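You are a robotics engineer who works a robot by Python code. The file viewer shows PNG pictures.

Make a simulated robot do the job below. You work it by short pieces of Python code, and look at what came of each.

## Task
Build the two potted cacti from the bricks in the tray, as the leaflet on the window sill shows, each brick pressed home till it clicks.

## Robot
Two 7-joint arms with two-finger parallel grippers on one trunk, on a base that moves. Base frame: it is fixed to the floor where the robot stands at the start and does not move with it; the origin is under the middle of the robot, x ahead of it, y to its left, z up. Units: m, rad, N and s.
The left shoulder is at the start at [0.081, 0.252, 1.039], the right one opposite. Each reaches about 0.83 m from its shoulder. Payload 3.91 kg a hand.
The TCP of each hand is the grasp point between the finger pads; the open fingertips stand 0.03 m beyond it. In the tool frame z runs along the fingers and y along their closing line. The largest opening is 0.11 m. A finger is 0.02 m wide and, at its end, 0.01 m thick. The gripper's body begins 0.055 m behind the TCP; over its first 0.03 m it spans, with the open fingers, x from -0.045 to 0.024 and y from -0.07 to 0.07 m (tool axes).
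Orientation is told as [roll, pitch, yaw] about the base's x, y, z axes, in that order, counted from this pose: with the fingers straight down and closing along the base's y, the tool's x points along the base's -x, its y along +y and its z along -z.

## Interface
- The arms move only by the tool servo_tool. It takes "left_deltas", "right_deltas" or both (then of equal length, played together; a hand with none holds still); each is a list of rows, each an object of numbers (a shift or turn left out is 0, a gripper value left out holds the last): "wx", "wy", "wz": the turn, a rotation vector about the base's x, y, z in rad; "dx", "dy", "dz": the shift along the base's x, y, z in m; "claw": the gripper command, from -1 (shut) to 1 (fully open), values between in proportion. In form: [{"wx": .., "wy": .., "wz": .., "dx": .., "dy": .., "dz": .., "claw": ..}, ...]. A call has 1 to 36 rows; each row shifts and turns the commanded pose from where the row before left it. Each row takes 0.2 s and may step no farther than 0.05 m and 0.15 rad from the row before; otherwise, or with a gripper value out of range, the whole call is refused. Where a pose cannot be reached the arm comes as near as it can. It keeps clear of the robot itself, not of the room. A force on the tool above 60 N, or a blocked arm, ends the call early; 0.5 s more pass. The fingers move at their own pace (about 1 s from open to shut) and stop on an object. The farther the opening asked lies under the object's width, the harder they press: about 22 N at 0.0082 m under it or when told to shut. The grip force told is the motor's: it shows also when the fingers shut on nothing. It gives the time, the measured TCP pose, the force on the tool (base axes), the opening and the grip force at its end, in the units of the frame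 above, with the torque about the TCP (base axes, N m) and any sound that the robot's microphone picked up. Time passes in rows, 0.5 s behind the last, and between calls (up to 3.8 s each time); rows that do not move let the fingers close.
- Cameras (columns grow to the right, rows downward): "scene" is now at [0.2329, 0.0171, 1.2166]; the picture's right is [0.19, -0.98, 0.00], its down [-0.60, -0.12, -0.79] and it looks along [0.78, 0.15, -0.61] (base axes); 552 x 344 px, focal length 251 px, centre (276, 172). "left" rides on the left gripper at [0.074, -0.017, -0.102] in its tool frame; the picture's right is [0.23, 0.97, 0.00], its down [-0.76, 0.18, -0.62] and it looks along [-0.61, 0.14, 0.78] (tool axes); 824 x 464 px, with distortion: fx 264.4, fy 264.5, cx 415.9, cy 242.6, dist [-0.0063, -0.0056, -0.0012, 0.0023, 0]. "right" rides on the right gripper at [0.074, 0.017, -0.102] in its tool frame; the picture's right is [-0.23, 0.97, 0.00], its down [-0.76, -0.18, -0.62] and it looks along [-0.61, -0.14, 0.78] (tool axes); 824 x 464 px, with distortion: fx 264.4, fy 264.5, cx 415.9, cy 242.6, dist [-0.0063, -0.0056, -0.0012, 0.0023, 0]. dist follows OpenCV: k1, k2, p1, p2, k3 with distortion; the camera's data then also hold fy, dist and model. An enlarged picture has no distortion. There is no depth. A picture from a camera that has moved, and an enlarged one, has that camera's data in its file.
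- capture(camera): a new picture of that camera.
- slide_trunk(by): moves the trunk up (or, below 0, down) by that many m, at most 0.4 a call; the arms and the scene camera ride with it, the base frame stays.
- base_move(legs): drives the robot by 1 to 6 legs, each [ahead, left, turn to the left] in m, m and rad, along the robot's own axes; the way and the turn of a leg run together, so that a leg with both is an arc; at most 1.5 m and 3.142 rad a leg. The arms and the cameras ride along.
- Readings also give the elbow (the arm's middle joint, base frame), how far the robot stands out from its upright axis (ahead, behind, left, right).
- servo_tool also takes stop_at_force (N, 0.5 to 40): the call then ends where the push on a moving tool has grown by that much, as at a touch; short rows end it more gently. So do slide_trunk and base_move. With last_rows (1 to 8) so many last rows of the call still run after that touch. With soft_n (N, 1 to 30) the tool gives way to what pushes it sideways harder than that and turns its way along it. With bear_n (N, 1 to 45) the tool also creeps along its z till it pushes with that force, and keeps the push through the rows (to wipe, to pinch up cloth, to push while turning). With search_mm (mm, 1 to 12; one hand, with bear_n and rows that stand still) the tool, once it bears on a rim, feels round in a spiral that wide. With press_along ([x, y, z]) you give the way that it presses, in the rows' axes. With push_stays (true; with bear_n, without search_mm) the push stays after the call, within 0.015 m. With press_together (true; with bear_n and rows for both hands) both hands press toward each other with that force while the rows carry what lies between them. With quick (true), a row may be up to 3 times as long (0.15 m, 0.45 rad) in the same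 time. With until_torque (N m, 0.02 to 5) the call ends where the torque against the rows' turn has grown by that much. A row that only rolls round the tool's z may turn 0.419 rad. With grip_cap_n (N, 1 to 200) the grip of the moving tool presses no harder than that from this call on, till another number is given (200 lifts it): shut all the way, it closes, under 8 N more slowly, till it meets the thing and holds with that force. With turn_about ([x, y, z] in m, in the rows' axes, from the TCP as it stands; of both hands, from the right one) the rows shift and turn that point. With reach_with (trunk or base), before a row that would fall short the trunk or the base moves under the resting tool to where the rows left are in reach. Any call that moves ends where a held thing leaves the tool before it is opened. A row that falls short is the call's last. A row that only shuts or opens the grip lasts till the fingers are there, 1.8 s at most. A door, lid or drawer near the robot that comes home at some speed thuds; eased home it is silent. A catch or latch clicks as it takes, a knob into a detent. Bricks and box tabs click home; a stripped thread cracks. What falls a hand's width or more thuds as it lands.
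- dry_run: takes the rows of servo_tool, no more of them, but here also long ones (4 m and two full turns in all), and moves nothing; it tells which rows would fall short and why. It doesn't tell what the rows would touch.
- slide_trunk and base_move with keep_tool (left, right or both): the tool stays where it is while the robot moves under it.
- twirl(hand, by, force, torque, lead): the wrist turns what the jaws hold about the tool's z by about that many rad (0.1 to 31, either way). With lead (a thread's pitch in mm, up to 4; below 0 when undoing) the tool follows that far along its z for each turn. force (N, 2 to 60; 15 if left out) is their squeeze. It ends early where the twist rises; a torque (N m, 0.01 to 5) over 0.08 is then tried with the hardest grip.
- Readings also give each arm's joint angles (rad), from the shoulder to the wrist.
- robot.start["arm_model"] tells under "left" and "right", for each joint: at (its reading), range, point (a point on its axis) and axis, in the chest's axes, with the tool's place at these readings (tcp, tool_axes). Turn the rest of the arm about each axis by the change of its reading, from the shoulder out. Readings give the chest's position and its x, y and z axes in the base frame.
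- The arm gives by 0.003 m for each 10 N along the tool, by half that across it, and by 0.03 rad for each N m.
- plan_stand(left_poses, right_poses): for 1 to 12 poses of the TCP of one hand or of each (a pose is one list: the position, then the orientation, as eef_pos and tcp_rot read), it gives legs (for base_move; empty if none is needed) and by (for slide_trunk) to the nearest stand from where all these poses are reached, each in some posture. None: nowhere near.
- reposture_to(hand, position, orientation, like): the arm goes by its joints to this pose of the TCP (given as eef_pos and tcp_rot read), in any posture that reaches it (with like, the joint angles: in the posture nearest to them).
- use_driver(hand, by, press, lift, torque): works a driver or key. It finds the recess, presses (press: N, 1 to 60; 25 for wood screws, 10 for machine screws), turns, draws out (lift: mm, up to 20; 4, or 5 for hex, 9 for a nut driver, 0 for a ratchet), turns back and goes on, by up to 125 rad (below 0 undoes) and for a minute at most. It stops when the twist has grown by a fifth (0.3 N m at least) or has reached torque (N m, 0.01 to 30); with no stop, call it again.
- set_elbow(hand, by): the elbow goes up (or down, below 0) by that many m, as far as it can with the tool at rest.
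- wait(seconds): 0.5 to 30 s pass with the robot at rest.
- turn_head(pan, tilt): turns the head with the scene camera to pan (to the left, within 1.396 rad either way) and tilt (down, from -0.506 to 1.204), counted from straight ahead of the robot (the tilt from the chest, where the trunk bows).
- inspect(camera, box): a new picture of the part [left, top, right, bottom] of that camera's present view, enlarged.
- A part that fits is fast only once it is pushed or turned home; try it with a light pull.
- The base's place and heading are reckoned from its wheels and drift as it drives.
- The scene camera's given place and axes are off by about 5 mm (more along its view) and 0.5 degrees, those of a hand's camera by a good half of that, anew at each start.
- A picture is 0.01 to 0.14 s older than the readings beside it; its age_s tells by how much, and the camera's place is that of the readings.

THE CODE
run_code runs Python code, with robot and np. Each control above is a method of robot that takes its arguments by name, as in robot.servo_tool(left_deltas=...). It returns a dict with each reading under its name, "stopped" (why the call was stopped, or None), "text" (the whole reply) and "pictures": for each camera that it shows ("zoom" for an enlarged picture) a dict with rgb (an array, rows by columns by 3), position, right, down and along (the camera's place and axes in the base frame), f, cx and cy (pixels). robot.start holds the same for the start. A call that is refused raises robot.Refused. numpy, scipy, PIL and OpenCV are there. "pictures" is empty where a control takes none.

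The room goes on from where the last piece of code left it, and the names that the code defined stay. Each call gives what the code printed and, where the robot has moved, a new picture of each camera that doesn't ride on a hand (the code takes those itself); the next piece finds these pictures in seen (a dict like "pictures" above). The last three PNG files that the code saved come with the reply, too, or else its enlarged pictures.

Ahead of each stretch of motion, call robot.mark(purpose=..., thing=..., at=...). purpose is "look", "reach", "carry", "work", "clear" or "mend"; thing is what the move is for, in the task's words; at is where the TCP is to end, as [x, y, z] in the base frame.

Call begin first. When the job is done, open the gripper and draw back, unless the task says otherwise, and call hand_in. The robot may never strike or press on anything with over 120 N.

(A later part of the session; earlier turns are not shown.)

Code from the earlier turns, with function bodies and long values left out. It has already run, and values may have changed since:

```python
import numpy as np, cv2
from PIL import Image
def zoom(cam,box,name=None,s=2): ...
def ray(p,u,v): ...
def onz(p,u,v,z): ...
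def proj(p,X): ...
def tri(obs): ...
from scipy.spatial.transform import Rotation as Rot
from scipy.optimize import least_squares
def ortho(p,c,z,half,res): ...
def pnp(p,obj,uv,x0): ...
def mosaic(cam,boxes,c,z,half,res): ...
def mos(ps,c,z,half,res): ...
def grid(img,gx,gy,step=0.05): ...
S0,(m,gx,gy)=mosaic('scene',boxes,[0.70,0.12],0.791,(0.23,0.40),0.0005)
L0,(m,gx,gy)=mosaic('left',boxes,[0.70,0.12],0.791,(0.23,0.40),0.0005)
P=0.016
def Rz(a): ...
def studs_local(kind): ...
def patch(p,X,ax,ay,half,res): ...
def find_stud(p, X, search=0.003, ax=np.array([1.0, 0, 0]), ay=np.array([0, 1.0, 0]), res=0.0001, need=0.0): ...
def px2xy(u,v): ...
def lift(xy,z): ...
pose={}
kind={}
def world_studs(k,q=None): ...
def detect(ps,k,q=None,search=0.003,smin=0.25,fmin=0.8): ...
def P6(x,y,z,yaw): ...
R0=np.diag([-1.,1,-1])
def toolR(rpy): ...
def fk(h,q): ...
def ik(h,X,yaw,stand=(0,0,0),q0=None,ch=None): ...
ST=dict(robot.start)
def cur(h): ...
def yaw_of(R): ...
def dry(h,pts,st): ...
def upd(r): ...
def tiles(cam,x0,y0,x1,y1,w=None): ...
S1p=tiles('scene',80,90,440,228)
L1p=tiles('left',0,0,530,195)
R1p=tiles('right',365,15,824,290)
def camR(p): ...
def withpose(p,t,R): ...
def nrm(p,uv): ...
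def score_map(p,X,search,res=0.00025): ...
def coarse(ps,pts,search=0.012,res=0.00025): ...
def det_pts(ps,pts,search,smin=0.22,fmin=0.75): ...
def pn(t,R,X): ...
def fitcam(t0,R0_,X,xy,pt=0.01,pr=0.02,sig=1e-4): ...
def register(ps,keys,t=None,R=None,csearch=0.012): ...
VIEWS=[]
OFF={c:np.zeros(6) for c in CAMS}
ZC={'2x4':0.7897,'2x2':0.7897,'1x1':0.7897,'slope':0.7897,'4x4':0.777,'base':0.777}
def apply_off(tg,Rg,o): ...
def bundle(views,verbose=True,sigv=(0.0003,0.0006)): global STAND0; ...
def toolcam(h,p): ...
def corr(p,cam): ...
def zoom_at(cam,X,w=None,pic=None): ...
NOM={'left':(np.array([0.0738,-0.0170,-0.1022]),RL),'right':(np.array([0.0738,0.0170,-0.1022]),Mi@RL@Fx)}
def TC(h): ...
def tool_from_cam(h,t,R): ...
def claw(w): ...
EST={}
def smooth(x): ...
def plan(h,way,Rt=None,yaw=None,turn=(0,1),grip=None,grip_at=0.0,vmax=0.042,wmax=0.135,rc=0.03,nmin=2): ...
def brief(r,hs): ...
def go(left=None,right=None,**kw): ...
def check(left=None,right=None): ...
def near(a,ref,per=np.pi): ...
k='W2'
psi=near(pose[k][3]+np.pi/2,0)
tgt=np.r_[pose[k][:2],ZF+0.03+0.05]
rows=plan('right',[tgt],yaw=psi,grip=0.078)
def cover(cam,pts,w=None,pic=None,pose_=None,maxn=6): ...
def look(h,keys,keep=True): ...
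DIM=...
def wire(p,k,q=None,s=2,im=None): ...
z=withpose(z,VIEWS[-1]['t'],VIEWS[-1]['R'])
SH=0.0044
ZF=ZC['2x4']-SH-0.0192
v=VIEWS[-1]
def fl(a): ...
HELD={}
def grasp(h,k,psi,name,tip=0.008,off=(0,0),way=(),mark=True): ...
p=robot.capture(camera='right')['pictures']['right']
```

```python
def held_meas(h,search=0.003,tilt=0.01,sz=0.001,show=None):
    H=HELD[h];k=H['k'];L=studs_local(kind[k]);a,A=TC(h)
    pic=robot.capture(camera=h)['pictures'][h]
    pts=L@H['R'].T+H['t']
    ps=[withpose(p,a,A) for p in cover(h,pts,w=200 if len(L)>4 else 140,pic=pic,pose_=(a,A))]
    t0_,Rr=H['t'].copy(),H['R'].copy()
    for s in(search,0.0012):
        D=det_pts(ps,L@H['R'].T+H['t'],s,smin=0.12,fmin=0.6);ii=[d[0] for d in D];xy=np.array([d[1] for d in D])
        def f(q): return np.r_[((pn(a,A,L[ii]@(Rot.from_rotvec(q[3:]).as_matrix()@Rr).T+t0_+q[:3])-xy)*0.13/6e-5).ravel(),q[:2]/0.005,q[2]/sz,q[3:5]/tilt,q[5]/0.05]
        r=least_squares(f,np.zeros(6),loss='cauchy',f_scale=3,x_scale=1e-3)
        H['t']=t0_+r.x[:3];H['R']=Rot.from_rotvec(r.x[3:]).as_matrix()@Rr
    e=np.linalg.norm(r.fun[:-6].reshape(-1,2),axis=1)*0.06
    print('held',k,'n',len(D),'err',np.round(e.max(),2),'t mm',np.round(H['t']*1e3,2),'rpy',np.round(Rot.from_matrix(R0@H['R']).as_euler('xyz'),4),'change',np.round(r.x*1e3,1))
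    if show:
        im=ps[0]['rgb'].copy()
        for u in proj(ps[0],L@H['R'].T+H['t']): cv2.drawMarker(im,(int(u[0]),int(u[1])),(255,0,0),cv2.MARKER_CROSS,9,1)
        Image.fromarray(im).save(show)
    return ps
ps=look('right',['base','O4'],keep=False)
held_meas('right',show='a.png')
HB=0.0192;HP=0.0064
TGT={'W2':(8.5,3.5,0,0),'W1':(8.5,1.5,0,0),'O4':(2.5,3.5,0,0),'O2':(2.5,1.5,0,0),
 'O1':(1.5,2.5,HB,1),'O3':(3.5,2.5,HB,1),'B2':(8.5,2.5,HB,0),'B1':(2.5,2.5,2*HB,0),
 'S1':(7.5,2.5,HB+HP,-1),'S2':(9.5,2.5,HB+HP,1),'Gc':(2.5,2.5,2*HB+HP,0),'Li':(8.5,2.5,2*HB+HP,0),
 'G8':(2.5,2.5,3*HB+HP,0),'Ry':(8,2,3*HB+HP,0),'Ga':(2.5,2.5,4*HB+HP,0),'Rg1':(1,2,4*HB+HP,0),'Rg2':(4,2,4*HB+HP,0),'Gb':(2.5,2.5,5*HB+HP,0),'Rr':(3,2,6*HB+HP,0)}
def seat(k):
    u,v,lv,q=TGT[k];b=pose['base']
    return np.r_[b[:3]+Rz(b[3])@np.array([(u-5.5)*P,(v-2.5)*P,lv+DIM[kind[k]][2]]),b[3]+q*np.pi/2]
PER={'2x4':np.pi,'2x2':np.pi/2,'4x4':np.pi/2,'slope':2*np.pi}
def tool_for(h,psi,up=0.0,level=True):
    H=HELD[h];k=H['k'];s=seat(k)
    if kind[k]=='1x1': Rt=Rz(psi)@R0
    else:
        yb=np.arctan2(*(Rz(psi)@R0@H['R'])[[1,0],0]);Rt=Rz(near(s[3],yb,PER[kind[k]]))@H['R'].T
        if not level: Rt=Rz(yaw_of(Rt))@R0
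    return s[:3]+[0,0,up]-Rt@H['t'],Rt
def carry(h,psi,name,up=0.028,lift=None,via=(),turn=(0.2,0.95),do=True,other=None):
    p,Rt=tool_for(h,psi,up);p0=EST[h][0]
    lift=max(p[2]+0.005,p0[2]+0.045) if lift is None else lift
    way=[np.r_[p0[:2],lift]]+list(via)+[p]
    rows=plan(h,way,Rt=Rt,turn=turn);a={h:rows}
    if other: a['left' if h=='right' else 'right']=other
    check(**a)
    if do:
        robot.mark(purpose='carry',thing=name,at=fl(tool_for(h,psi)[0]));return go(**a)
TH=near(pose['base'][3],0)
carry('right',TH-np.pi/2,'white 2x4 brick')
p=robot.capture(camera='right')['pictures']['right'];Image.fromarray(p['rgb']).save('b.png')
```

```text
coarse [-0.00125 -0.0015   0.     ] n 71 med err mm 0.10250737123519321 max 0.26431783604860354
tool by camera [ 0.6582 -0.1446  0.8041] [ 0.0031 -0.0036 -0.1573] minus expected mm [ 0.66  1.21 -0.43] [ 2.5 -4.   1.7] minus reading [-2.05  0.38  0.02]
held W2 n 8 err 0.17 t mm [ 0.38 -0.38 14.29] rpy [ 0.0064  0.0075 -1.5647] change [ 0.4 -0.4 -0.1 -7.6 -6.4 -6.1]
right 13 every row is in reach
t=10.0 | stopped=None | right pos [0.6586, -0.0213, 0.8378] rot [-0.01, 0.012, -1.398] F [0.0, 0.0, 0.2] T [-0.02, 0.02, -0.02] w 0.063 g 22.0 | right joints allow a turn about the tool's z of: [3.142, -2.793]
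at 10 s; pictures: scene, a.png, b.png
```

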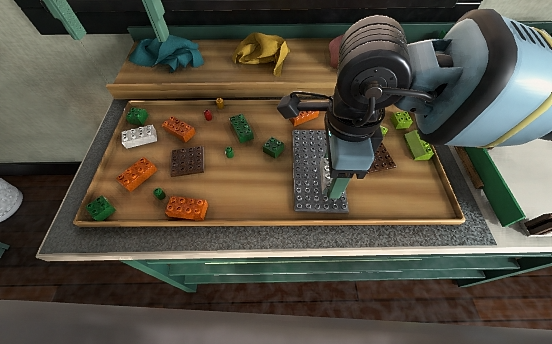

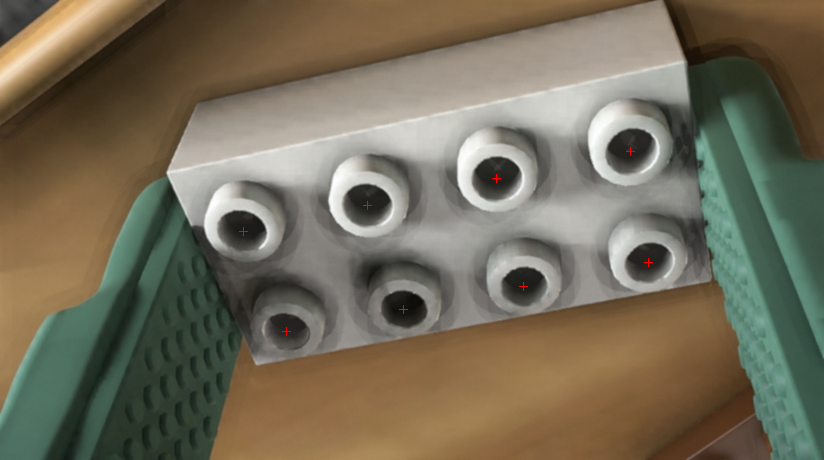

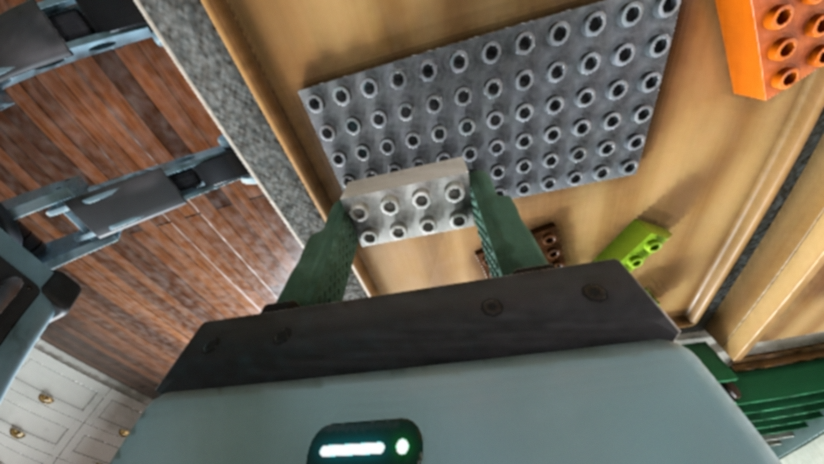

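```python
ps=look('right',['base','O4','B2','S1'])
held_meas('right')
def resid(v):
    X=np.array([world_studs(k)[i] for (k,i),_ in v['obs']]);xy=np.array([a for _,a in v['obs']])
    return xy,(pn(v['t'],v['R'],X)-xy)
im=np.full((928,1648,3),255,np.uint8)
for v,c in((VIEWS[-1],(255,0,0)),(VIEWS[-2],(0,0,255)),(VIEWS[4],(0,150,0))):
    xy,e=resid(v)
    for a,b in zip(xy,e):
        u=(a*264.4+[415.9,242.6])*2;cv2.circle(im,tuple(int(x) for x in u),2,c,-1);cv2.line(im,tuple(int(x) for x in u),tuple(int(x) for x in u+b*30000),c,1)
Image.fromarray(im).save('a.png')
print([(p['f'],p['cx'],p['cy'],p['rgb'].shape) for p in ps])
```

```text
coarse [-0.00225 -0.00175  0.     ] n 61 med err mm 0.02812481377417777 max 1.1768306422038017
tool by camera [ 0.659  -0.0205  0.8394] [-0.0095  0.008  -1.3985] minus expected mm [1.4  2.15 0.56] [ 1.3  2.2 -3.8] minus reading [0.35 0.77 1.57]
held W2 n 8 err 0.07 t mm [ 0.27 -0.33 14.28] rpy [ 6.9000e-03 -2.0000e-04 -1.5727e+00] change [-0.1  0.  -0.   7.8 -0.5  8. ]
[(834.0, 209.6, 524.2, (460, 824, 3)), (836.7, 271.1, 210.8, (460, 824, 3)), (803.8, -29.4, 756.1, (460, 824, 3)), (821.5, 583.6, 660.1, (460, 824, 3)), (814.7, -280.3, 384.0, (460, 824, 3)), (818.9, -220.5, 104.4, (460, 824, 3))]
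at 10 s; pictures: a.png
```

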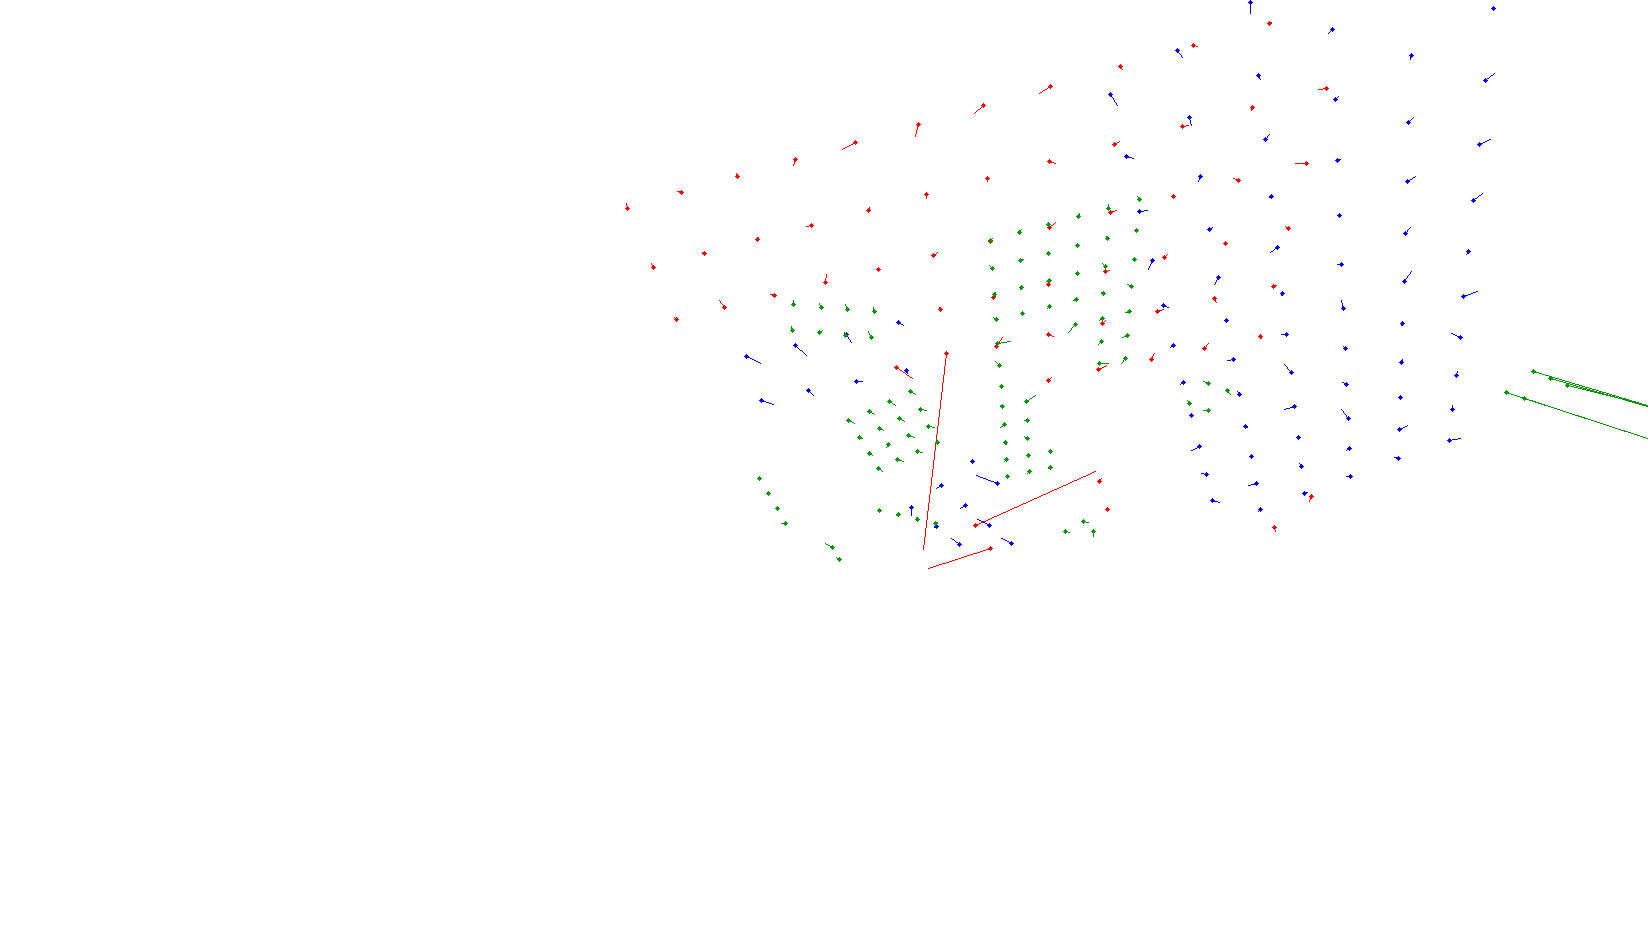

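```python
def err(h):
    H=HELD[h];k=H['k'];p,R=EST[h];s=seat(k);c=p+R@H['t'];Rb=R@H['R']
    e=Rz(s[3]-TGT[k][3]*np.pi/2).T@(c-s[:3]);rp=Rot.from_matrix(Rb).as_euler('xyz')
    dy=0 if kind[k]=='1x1' else near(rp[2]-s[3],0,PER[kind[k]])
    print('brick vs seat (u,v,z) mm',np.round(e*1e3,2),'tilt',np.round(rp[:2],4),'yaw err',round(dy,4));return e,dy
def lower(h,up,**kw):
    p,Rt=tool_for(h,yaw_of(EST[h][1]),up);p0=EST[h][0]
    way=[np.r_[p[:2],p0[2]*0.4+p[2]*0.6],p] if p0[2]-p[2]>0.004 else [p]
    return go(**{h:plan(h,way,Rt=Rt,turn=(0,0.7),vmax=0.012,rc=0.004)},**kw)
err('right')
r=lower('right',SH+0.002)
ps=look('right',['base','O4']);held_meas('right');err('right')
```

```text
brick vs seat (u,v,z) mm [-1.79 -1.79 28.58] tilt [-0.0011 -0.0098] yaw err -0.0118
t=11.3 | stopped=None | right pos [0.6562, -0.0239, 0.814] rot [-0.002, 0.005, -1.39] F [-0.3, 0.0, 0.3] T [-0.01, 0.0, 0.0] w 0.063 g 22.2 | right joints allow a turn about the tool's z of: [3.142, -2.793]
coarse [-0.0035  -0.00075  0.     ] n 55 med err mm 0.0825367851089048 max 1.4392326727588705
tool by camera [ 0.6561 -0.0239  0.8156] [ 0.0014  0.0033 -1.3885] minus expected mm [-1.26 -1.26 -1.61] [-3.3 -1.8 -1.9] minus reading [-0.08  0.02  1.59]
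held W2 n 8 err 0.07 t mm [ 0.24 -0.34 14.33] rpy [ 7.500e-03 -1.100e-03 -1.573e+00] change [-0.  -0.   0.1  0.9 -0.6  0.4]
brick vs seat (u,v,z) mm [1.46 1.09 4.74] tilt [0.0042 0.0003] yaw err -0.0022
at 11 s; pictures: scene, 159_zoom.png, 160_zoom.png, 162_zoom.png
```

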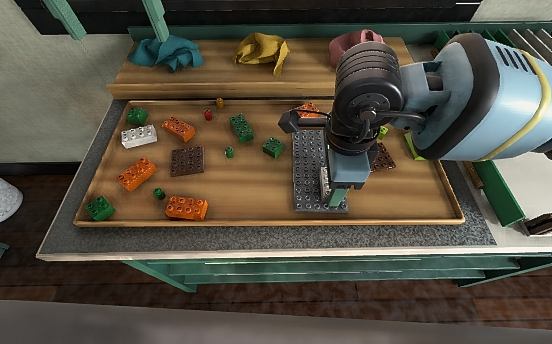

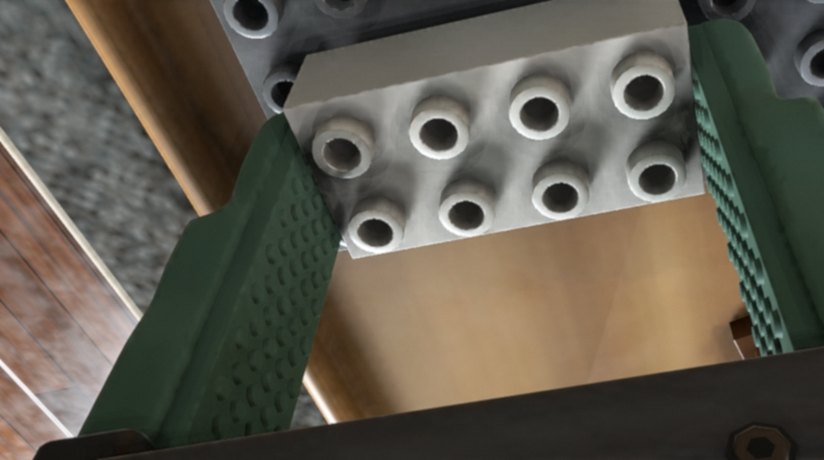

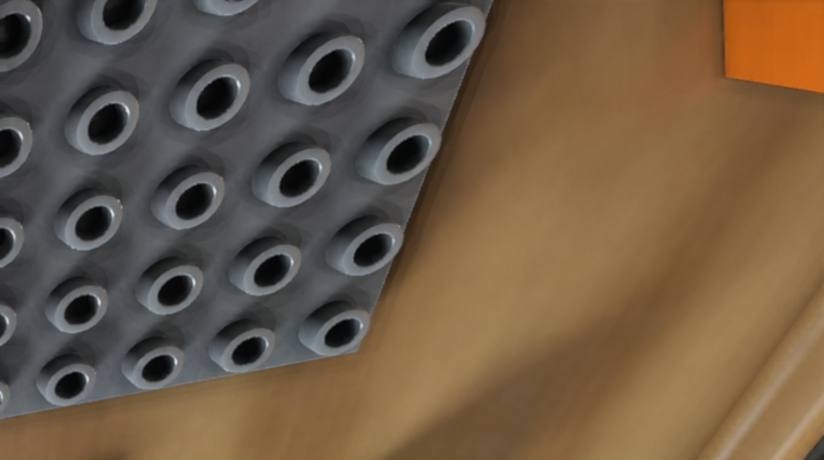

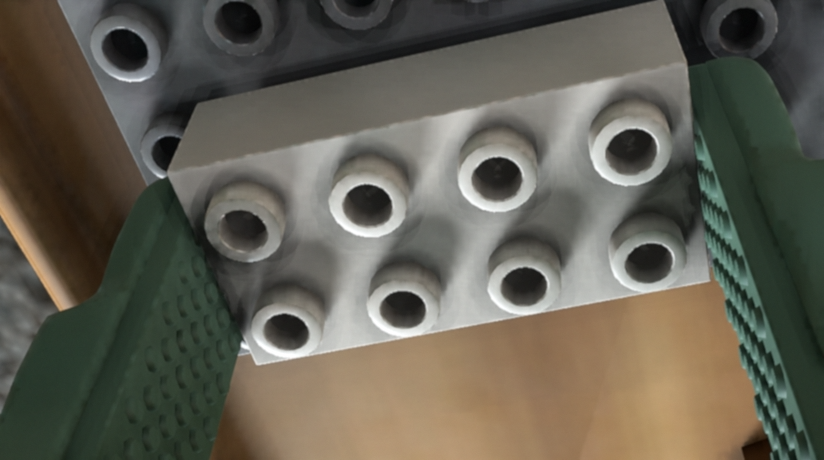

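```python
for i in range(2):
    ps=look('right',['base','O4'],keep=False);err('right');print([p['age_s'] for p in ps],ps[0]['position'])
c=robot.capture(camera='right');print({k:v for k,v in c.items() if k!='pictures'})
```

```text
coarse [-0.0035  -0.00075  0.     ] n 55 med err mm 0.08392396908496137 max 1.4239896833206447
tool by camera [ 0.6561 -0.0239  0.8156] [ 0.0014  0.0033 -1.3885] minus expected mm [-0.  0. -0.] [ 0. -0. -0.] minus reading [-0.08  0.02  1.59]
brick vs seat (u,v,z) mm [1.46 1.09 4.74] tilt [0.0042 0.0003] yaw err -0.0022
[0.119, 0.119, 0.119, 0.119, 0.119, 0.119] [0.66265885 0.04907175 0.91375864]
coarse [-0.0035  -0.00075  0.     ] n 55 med err mm 0.08396717910299786 max 1.439038893015457
tool by camera [ 0.6561 -0.0239  0.8156] [ 0.0014  0.0033 -1.3885] minus expected mm [-0. -0. -0.] [-0. -0.  0.] minus reading [-0.08  0.02  1.59]
brick vs seat (u,v,z) mm [1.46 1.09 4.73] tilt [0.0042 0.0003] yaw err -0.0022
[0.119, 0.119, 0.119, 0.119, 0.119, 0.119] [0.66265469 0.04907163 0.91375612]
{'stopped': None, 'text': 'taken', 'taken': ''}
at 11 s; pictures: 175_zoom.png, 176_zoom.png, 177_zoom.png
```

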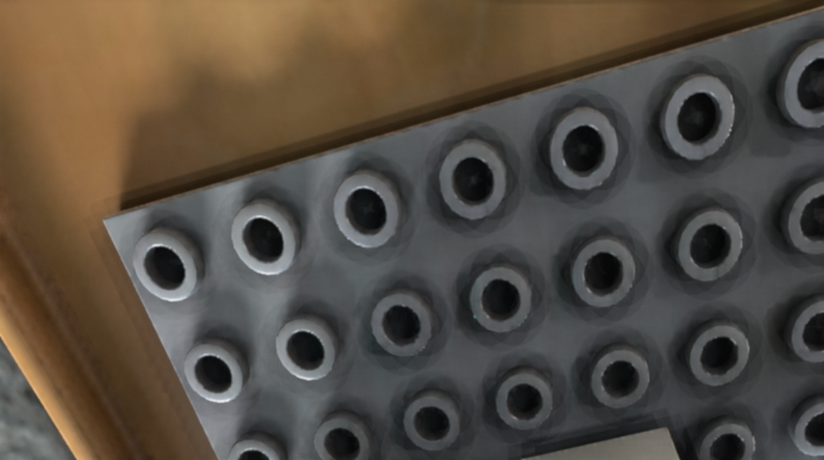

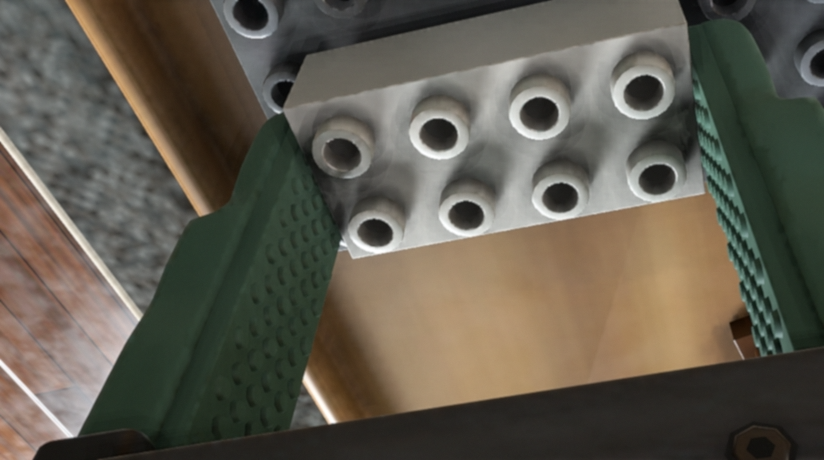

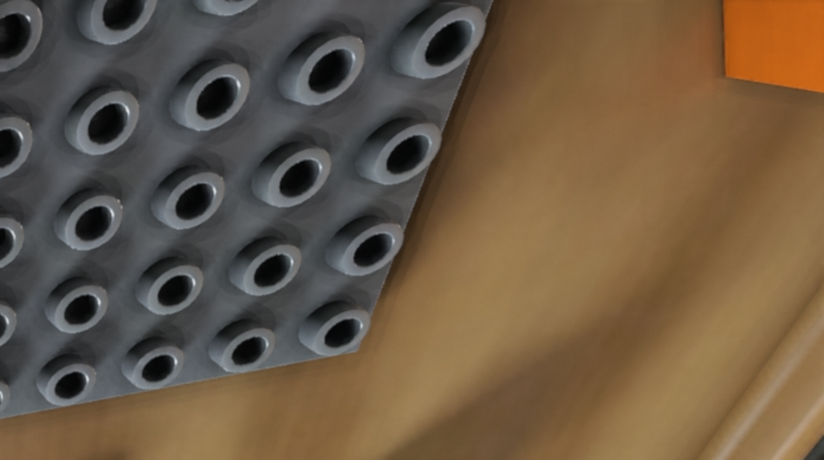

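```python
Z0=[dict(dx=0.0)]
def nudge(h,up=None,settle=2,rot=False):
    e,_=err(h);p,Rt=tool_for(h,yaw_of(EST[h][1]),e[2] if up is None else up)
    if not rot:
        Rt=EST[h][1];p=seat(HELD[h]['k'])[:3]+[0,0,e[2] if up is None else up]-Rt@HELD[h]['t']
    return go(**{h:plan(h,[p],Rt=Rt,nmin=1,vmax=0.01)+Z0*settle})
nudge('right',up=SH+0.0008)
ps=look('right',['base'],keep=False);err('right');print(ps[0]['age_s'])
Image.fromarray(ps[0]['rgb']).save('a.png')
```

```text
brick vs seat (u,v,z) mm [1.46 1.09 4.73] tilt [0.0042 0.0003] yaw err -0.0022
t=12.4 | stopped=None | right pos [0.6567, -0.0247, 0.8167] rot [0.0, 0.005, -1.39] F [0.3, 0.1, -1.3] T [0.0, 0.0, 0.0] w 0.063 g 21.6 | right joints allow a turn about the tool's z of: [3.142, -2.793]
coarse [-0.002   -0.00075  0.     ] n 56 med err mm 0.08553052054215182 max 2.604169611028812
tool by camera [ 0.6572 -0.0237  0.8171] [ 3.0000e-04  1.8000e-03 -1.3888e+00] minus expected mm [-0.2  -1.15  1.02] [-1.7  0.9 -0.2] minus reading [0.46 1.01 0.37]
brick vs seat (u,v,z) mm [0.42 1.12 6.22] tilt [ 0.0058 -0.0009] yaw err -0.0025
0.102
at 12 s; pictures: scene, a.png
```

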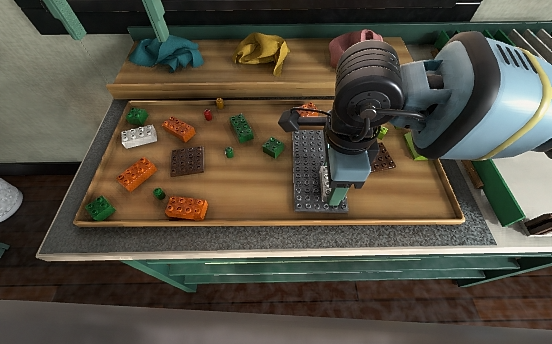

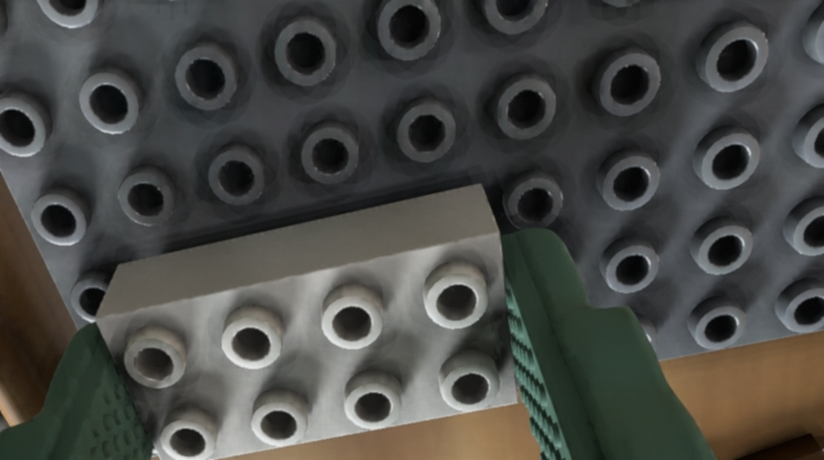

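```python
h='right';p,Rt=tool_for(h,yaw_of(EST[h][1]),0);d=p-EST[h][0];print(d)
rows=[dict(dx=float(d[0]),dy=float(d[1]),dz=-0.0006)]+[dict(dz=-0.001)]*6
robot.mark(purpose='work',thing='white 2x4 brick',at=fl(p))
r=go(right=rows,stop_at_force=5)
ps=look('right',['base'],keep=False);held_meas('right');err('right')
Image.fromarray(ps[0]['rgb']).save('a.png')
```

```text
[ 0.00021112  0.00109646 -0.00622022]
t=14.4 | stopped=stopped in row 7 (right hand): the force on the tool changed by as much as was asked; the commanded pose now lies on the row's line, as far along as the tool got | right pos [0.6571, -0.0236, 0.8137] rot [0.0, 0.005, -1.39] F [1.2, 0.2, 1.1] T [0.04, -0.03, -0.02] w 0.063 g 21.8 | right joints allow a turn about the tool's z of: [3.142, -2.793] | stopped in row 7 (right hand): the force on the tool changed by as much as was asked; the commanded pose now lies on the row's line, as far along as the tool got
coarse [-0.001  -0.0015  0.    ] n 56 med err mm 0.09510981819393233 max 1.8480868055613346
tool by camera [ 0.6577 -0.022   0.8149] [ 7.0000e-04  2.2000e-03 -1.3888e+00] minus expected mm [0.65 1.59 1.23] [-2.6 -1.2  1.1] minus reading [0.65 1.59 1.23]
held W2 n 8 err 0.07 t mm [ 0.24 -0.34 14.32] rpy [ 7.5000e-03 -1.3000e-03 -1.5732e+00] change [ 0.   0.  -0.   0.2  0.1  0.2]
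brick vs seat (u,v,z) mm [-0.48 -0.43  4.09] tilt [ 0.0052 -0.0006] yaw err -0.0027
at 14 s; pictures: scene, a.png
```

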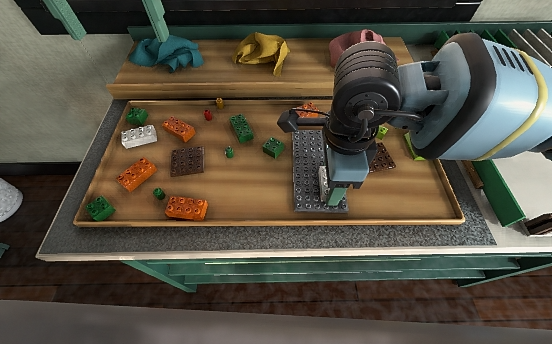

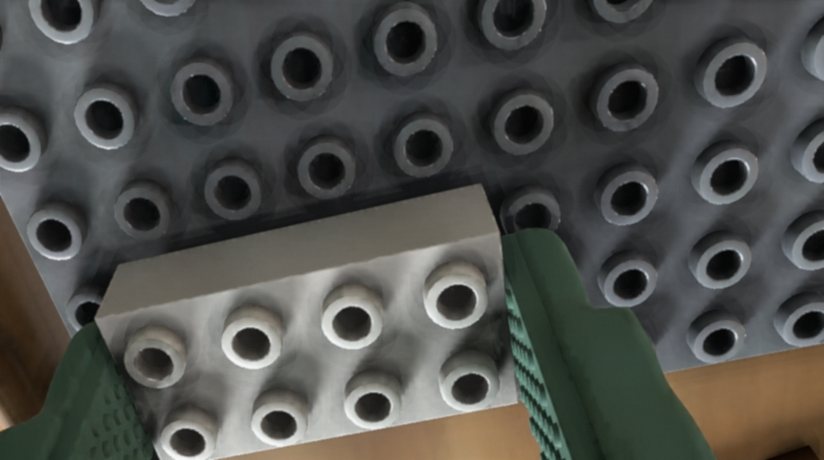

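```python
r=go(right=Z0*3,bear_n=25,search_mm=2)
ps=look('right',['base'],keep=False);held_meas('right',sz=0.003);err('right')
Image.fromarray(ps[0]['rgb']).save('a.png')
```

```text
t=22.8 | stopped=stopped in row 3 (right hand): it sank and bears again, or is held from two sides; the commanded pose is now the measured one | right pos [0.6591, -0.0238, 0.8093] rot [-0.002, 0.006, -1.383] F [0.0, 0.5, 0.9] T [0.02, 0.05, 0.06] w 0.063 g 21.5 | right joints allow a turn about the tool's z of: [3.142, -2.793] | the right tool went since the first touch: [0.0022, -0.0003, -0.0043] | heard: click | stopped in row 3 (right hand): it sank and bears again, or is held from two sides; the commanded pose is now the measured one
coarse [0.00125 0.      0.     ] n 54 med err mm 0.06539048745499755 max 1.7256672743035404
tool by camera [ 0.6574 -0.0229  0.8105] [-2.0000e-04  3.8000e-03 -1.3853e+00] minus expected mm [-1.67  0.89  1.2 ] [-1.8 -2.2 -2.4] minus reading [-1.67  0.89  1.2 ]
held W2 n 8 err 0.08 t mm [ 0.27 -0.38 14.19] rpy [ 1.0000e-02  6.0000e-04 -1.5731e+00] change [ 0.  -0.  -0.1 -1.9 -2.5 -0. ]
brick vs seat (u,v,z) mm [ 0.06  0.34 -0.21] tilt [0.0061 0.0004] yaw err 0.0009
at 23 s; pictures: scene, a.png
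```

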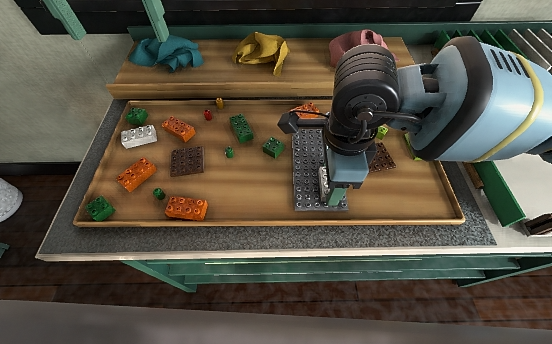

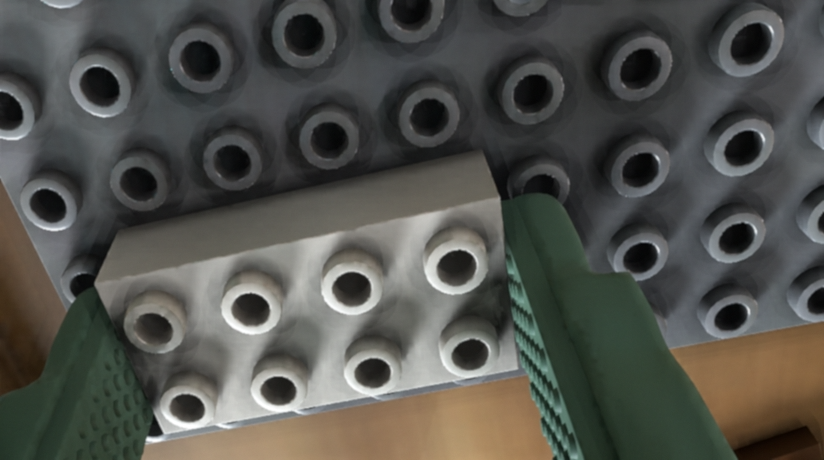

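```python
placed=['W2'];pose['W2']=seat('W2')
Sx=[withpose(p,VIEWS[2]['t'],VIEWS[2]['R']) for p in S1p];Lx=[withpose(p,VIEWS[3]['t'],VIEWS[3]['R']) for p in L1p];Rx=[withpose(p,VIEWS[4]['t'],VIEWS[4]['R']) for p in R1p]
S0x=[withpose(p,VIEWS[0]['t'],VIEWS[0]['R']) for p in S0];L0x=[withpose(p,VIEWS[1]['t'],VIEWS[1]['R']) for p in L0]
ims=[]
for ps_ in(Sx,Lx,S0x):
    row=[]
    for z in(ZF,ZF+0.012):
        m,gx,gy=mos(ps_,[0.86,0.06],z,(0.04,0.08),0.0002);row.append(grid(m,gx,gy,0.02))
    ims.append(np.hstack(row))
Image.fromarray(np.vstack(ims)).save('a.png')
```

```text
at 23 s; pictures: a.png
```

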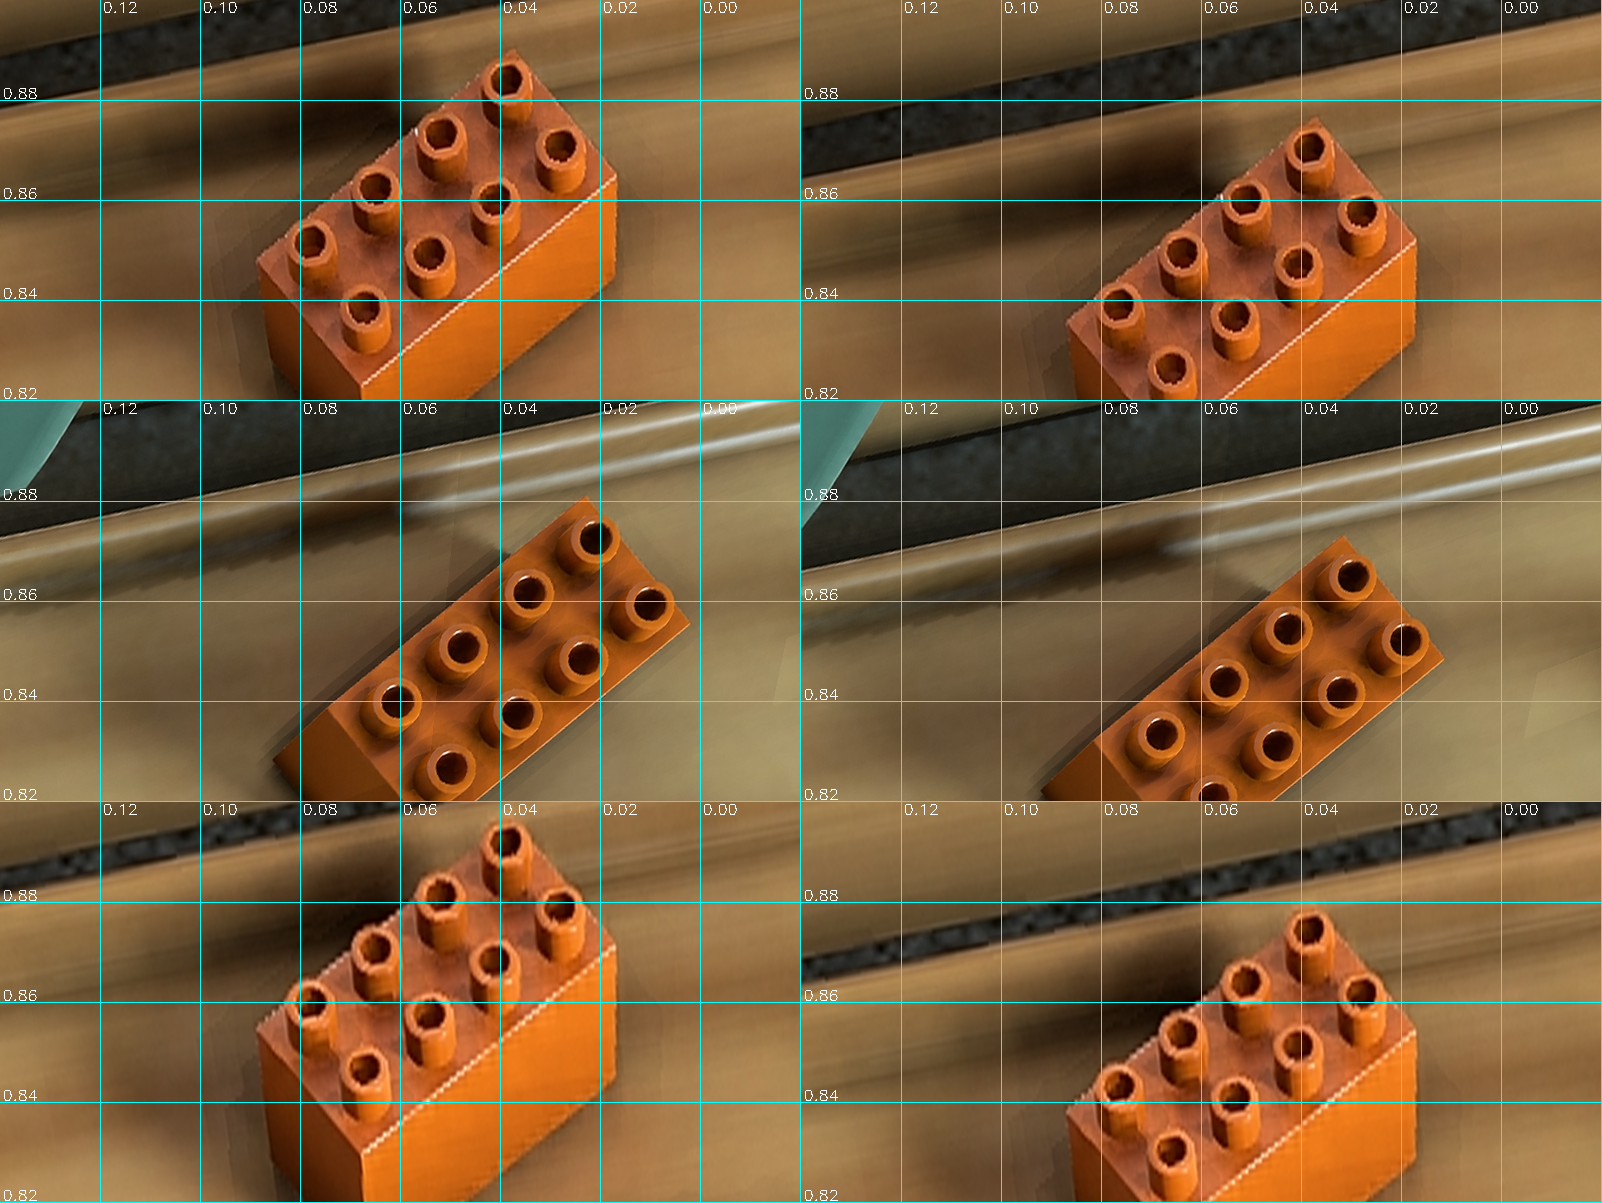

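```python
GR={'O4':(near(pose['O4'][3],-0.9),0.032),'O2':(near(pose['O2'][3]+np.pi/2,1.1),0.064),'W1':(near(pose['W1'][3]+np.pi/2,0.5),0.064),'O1':(near(pose['O1'][3]+np.pi/2,0),0.064),'O3':(near(pose['O3'][3]+np.pi/2,0),0.064),
'B2':(near(pose['B2'][3],0.4,np.pi/2),0.064),'B1':(near(pose['B1'][3],0.4,np.pi/2),0.064),'S1':(near(pose['S1'][3]+np.pi/2,0),0.064),'S2':(near(pose['S2'][3]+np.pi/2,-1.3),0.064),
'Gc':(near(pose['Gc'][3],1.1,np.pi/2),0.032),'Li':(near(pose['Li'][3],0.3,np.pi/2),0.032),'G8':(near(pose['G8'][3],0.6),0.032),'Ga':(near(pose['Ga'][3],1.0,np.pi/2),0.032),'Gb':(near(pose['Gb'][3],1.6,np.pi/2),0.032),
'Ry':(0.2,0.016),'Rr':(0.2,0.016),'Rg1':(0.2,0.016),'Rg2':(0.2,0.016)}
m,gx,gy=mos(S0x+Sx,[0.70,0.10],ZF+0.010,(0.24,0.38),0.0005);m=(m*0.8).astype(np.uint8)
def topx(X): return np.stack([(gy[0]-X[:,1])/0.0005,(gx[0]-X[:,0])/0.0005],1).round().astype(np.int32)
def rect(c,yaw,a,b,o=(0,0)): return (np.array([[a,b,0],[a,-b,0],[-a,-b,0],[-a,b,0]])/2+[o[0],o[1],0])@Rz(yaw).T+[c[0],c[1],0]
for k in pose:
    a,b,_=DIM[kind[k]];cv2.polylines(m,[topx(rect(pose[k],pose[k][3],a,b))],True,(255,255,0),1)
    if k in GR:
        psi,w=GR[k]
        for s in(-1,1): cv2.polylines(m,[topx(rect(pose[k],psi,0.02,0.01,(0,s*(w/2+0.006+0.005))))],True,(0,255,255),1)
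        cv2.putText(m,'%s %.2f'%(k,psi),tuple(int(a) for a in topx(pose[k][None,:3])[0]),0,0.5,(255,255,255),1)
Image.fromarray(m).save('a.png')
```

```text
at 23 s; pictures: a.png
```

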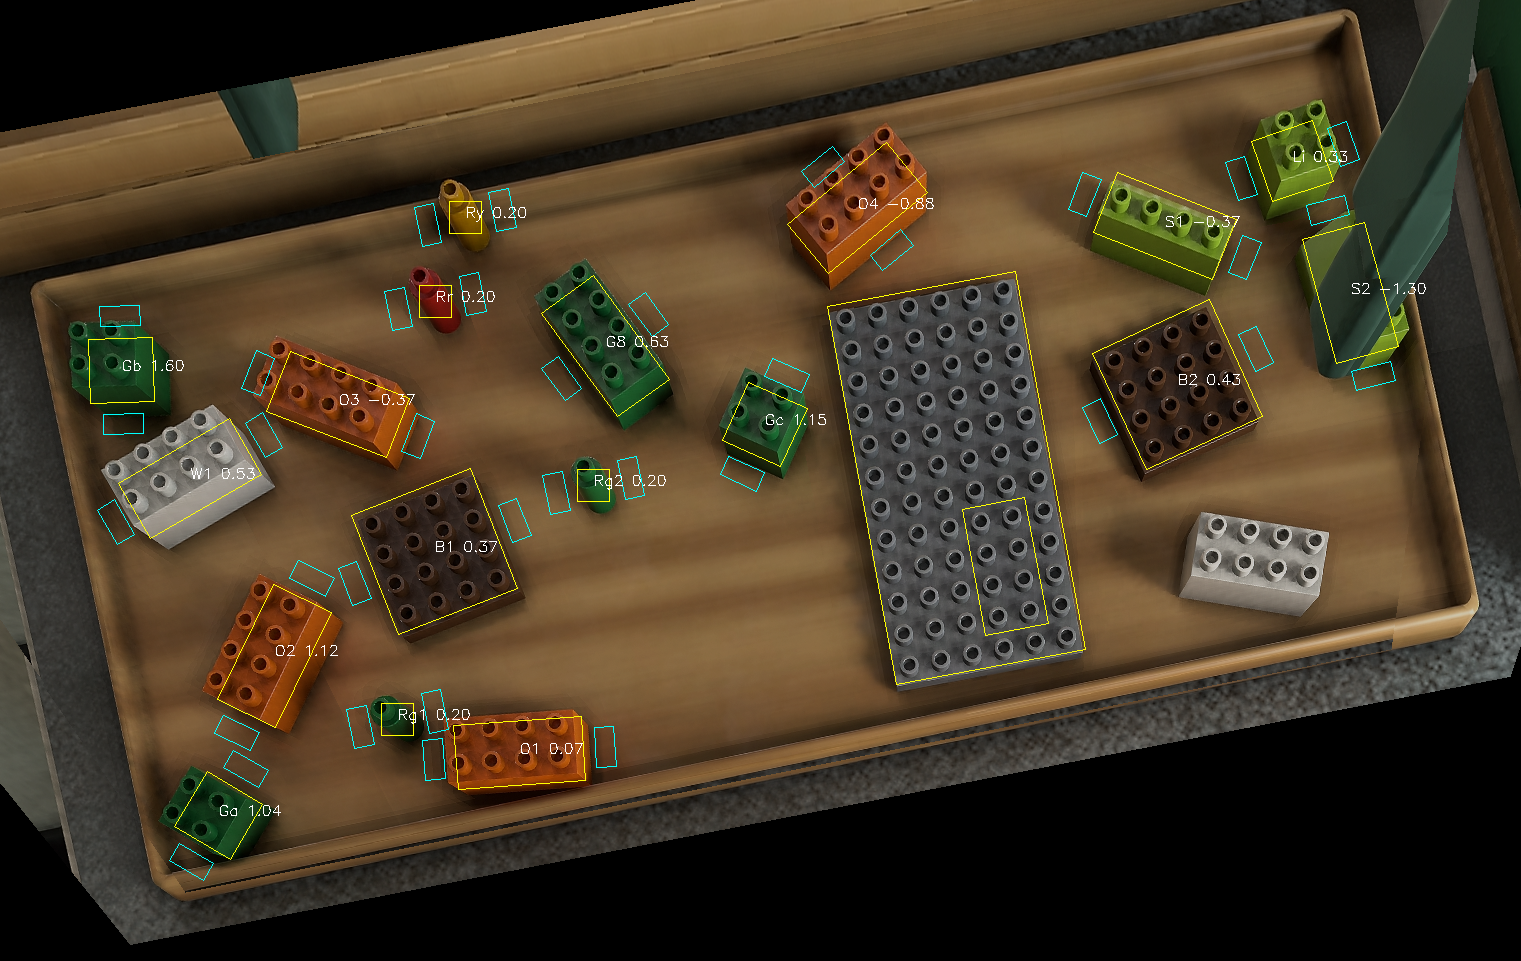

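```python
NAME={'W1':'white 2x4 brick','W2':'white 2x4 brick','O1':'orange 2x4 brick','O2':'orange 2x4 brick','O3':'orange 2x4 brick','O4':'orange 2x4 brick','B1':'brown 4x4 plate','B2':'brown 4x4 plate','S1':'lime slope brick','S2':'lime slope brick','Ga':'green 2x2 brick','Gb':'green 2x2 brick','Gc':'green 2x2 brick','G8':'green 2x4 brick','Li':'lime 2x2 brick','Rg1':'green round brick','Rg2':'green round brick','Rr':'red round brick','Ry':'yellow round brick'}
def model_top(): return max([seat(k)[2] for k in placed]+[pose['base'][2]])
def release(h,gap=0.008):
    k=HELD[h]['k'];robot.mark(purpose='clear',thing=NAME[k],at=fl(EST[h][0]))
    r=go(**{h:[dict(claw=claw(ST[h+'_width']+gap))]});HELD.pop(h)
    if k not in placed: placed.append(k)
    pose[k]=seat(k);return r
def hover_rows(h,k,gap=0.012,up=True,via=(),zc=None,zh=0.040,turn=None):
    psi,w=GR[k];p0=EST[h][0];tgt=np.r_[pose[k][:2],ZF+0.03+zh]
    zc=max(model_top()+0.03+0.02,ZF+0.03+0.05) if zc is None else zc
    way=([np.r_[p0[:2],max(zc,p0[2]+0.025)]] if up else [])+list(via)+[tgt]
    L=np.linalg.norm(np.diff(np.array([p0]+way),axis=0),axis=1);f0=(L[0]/L.sum()*0.9) if up else 0
    return plan(h,way,yaw=psi,turn=turn or (f0,1),grip=w+gap,grip_at=f0+0.05,rc=0.02)+Z0
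def reach(h,k,other=None,**kw):
    a={h:hover_rows(h,k,**kw)}
    if other: a['left' if h=='right' else 'right']=other
    for hh,x in a.items():
        t=robot.dry_run(**{hh+'_deltas':x})['text']
        if 'every row' not in t: print(hh,t);return None
    robot.mark(purpose='reach',thing=NAME[k],at=fl(np.r_[pose[k][:2],ZF+0.038]));return go(**a)
def loose(): return [k for k in pose if k!='base' and k not in placed and k not in [H['k'] for H in HELD.values()]]
def nearby(k,d=0.13): return [j for j in loose() if np.linalg.norm(pose[j][:2]-pose[k][:2])<d]
def vis_studs():
    ks=['base']+placed;ids=[];pts=[]
    for k in ks:
        for i,X in enumerate(world_studs(k)):
            cov=False
            for j in placed:
                if j!=k and pose[j][2]>X[2]+0.001:
                    l=Rz(pose[j][3]).T@(X-pose[j][:3]);a,b,_=DIM[kind[j]]
                    if abs(l[0])<a/2 and abs(l[1])<b/2: cov=True
            if not cov: ids.append((k,i));pts.append(X)
    return ids,np.array(pts)
SC=[VIEWS[2]['t'].copy(),VIEWS[2]['R'].copy()]
def scene_update(show=None):
    pic=robot.capture(camera='scene')['pictures']['scene'];sh=pic['position']-VIEWS[2]['tg']
    t,R=SC[0]+(sh if np.linalg.norm(sh)>0.004 else 0),SC[1]
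    ids,pts=vis_studs();ps=[withpose(p,t,R) for p in cover('scene',pts,w=110,pic=pic,pose_=(t,R),maxn=3)]
    b0=pose['base'].copy();Lc=(pts-b0[:3])@Rz(b0[3]);b=b0.copy();b[:3]+=coarse(ps,pts[::3],0.006)
    for s in(0.003,0.0015):
        D=det_pts(ps,Lc@Rz(b[3]).T+b[:3],s);ii=[d[0] for d in D];xy=np.array([d[1] for d in D])
        if len(D)<8: print('plate hidden',len(D));return
        f=lambda q:((pn(t,R,Lc[ii]@Rz(q[2]).T+[q[0],q[1],b0[2]])-xy)*0.5/1e-4).ravel()
        r=least_squares(f,b[[0,1,3]],loss='cauchy',f_scale=3,x_scale=1e-3);b[[0,1,3]]=r.x
    e=np.linalg.norm(r.fun.reshape(-1,2),axis=1)*0.1
    print('plate moved mm/mrad',np.round((b-b0)*1e3,2),'n',len(D),'med',np.round(np.median(e),3),'cam shift',np.round(sh*1e3,1),{k:np.round(np.median([x for x,i in zip(e,ii) if ids[i][0]==k]),2) for k in placed if any(ids[i][0]==k for i in ii)})
    pose['base']=b
    for k in placed: pose[k]=seat(k)
    if show: Image.fromarray(ps[0]['rgb']).resize((1104,688),Image.LANCZOS).save(show)
release('right')
reach('right','O4')
scene_update('a.png')
ps=look('right',nearby('O4',0.15))
Image.fromarray(robot.capture(camera='right')['pictures']['right']['rgb']).save('b.png')
```

```text
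t=23.4 | stopped=None | right pos [0.6588, -0.0238, 0.8093] rot [-0.002, 0.007, -1.381] F [0.2, 0.3, -0.1] T [0.0, -0.02, 0.02] w 0.0709 g 0.0 | right joints allow a turn about the tool's z of: [3.142, -2.793]
t=25.2 | stopped=stopped in row 7 (right hand): the held thing left the tool; the commanded pose is now the measured one | right pos [0.7802, 0.0288, 0.839] rot [-0.005, 0.005, -1.028] F [0.0, 0.0, 0.2] T [0.01, 0.04, 0.0] w 0.0439 g 0.0 | right joints allow a turn about the tool's z of: [4.014, -2.094] | heard: pop | stopped in row 7 (right hand): the held thing left the tool; the commanded pose is now the measured one
plate hidden 2
coarse [-0.004    0.00125  0.     ] n 2 med err mm 0.033819382903035135 max 0.03494355468847188
tool by camera [0.7815 0.0268 0.8419] [-0.0111 -0.0052 -0.9977] minus expected mm [ 1.27 -2.03  2.94] [-11.8  -0.2  30.3] minus reading [ 1.27 -2.03  2.94]
at 25 s; pictures: scene, b.png
```

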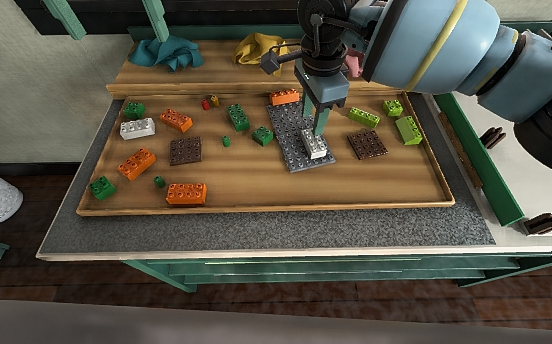

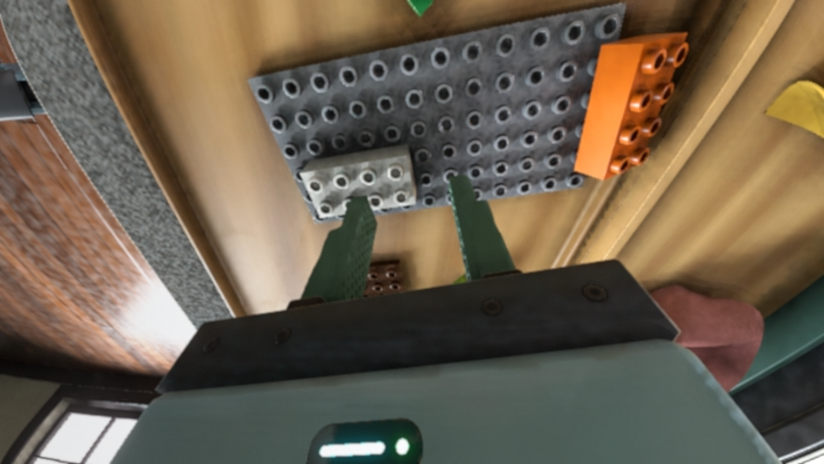

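```python
VIEWS.pop()
pic=robot.capture(camera='scene')['pictures']['scene'];print(pic['position'],VIEWS[2]['tg'],ST['robot x, y, heading'],ST['trunk travel left (down, up)'])
S2p=[withpose(p,*SC) for p in tiles('scene',70,75,460,220)]
m,gx,gy=mos(S2p,[0.73,0.12],0.790,(0.23,0.40),0.0005)
Image.fromarray(grid(m,gx,gy)).save('a.png')
zoom('scene',[255,80,365,180],'b.png',2.5)
zoom('right',[230,0,720,270],'c.png',2)
```

```text
[0.4119 0.0208 1.187 ] [0.4116 0.0212 1.1888] [0.199, -0.0144, 0.155] [-0.298, 0.216]
at 25 s; pictures: a.png, b.png, c.png
```

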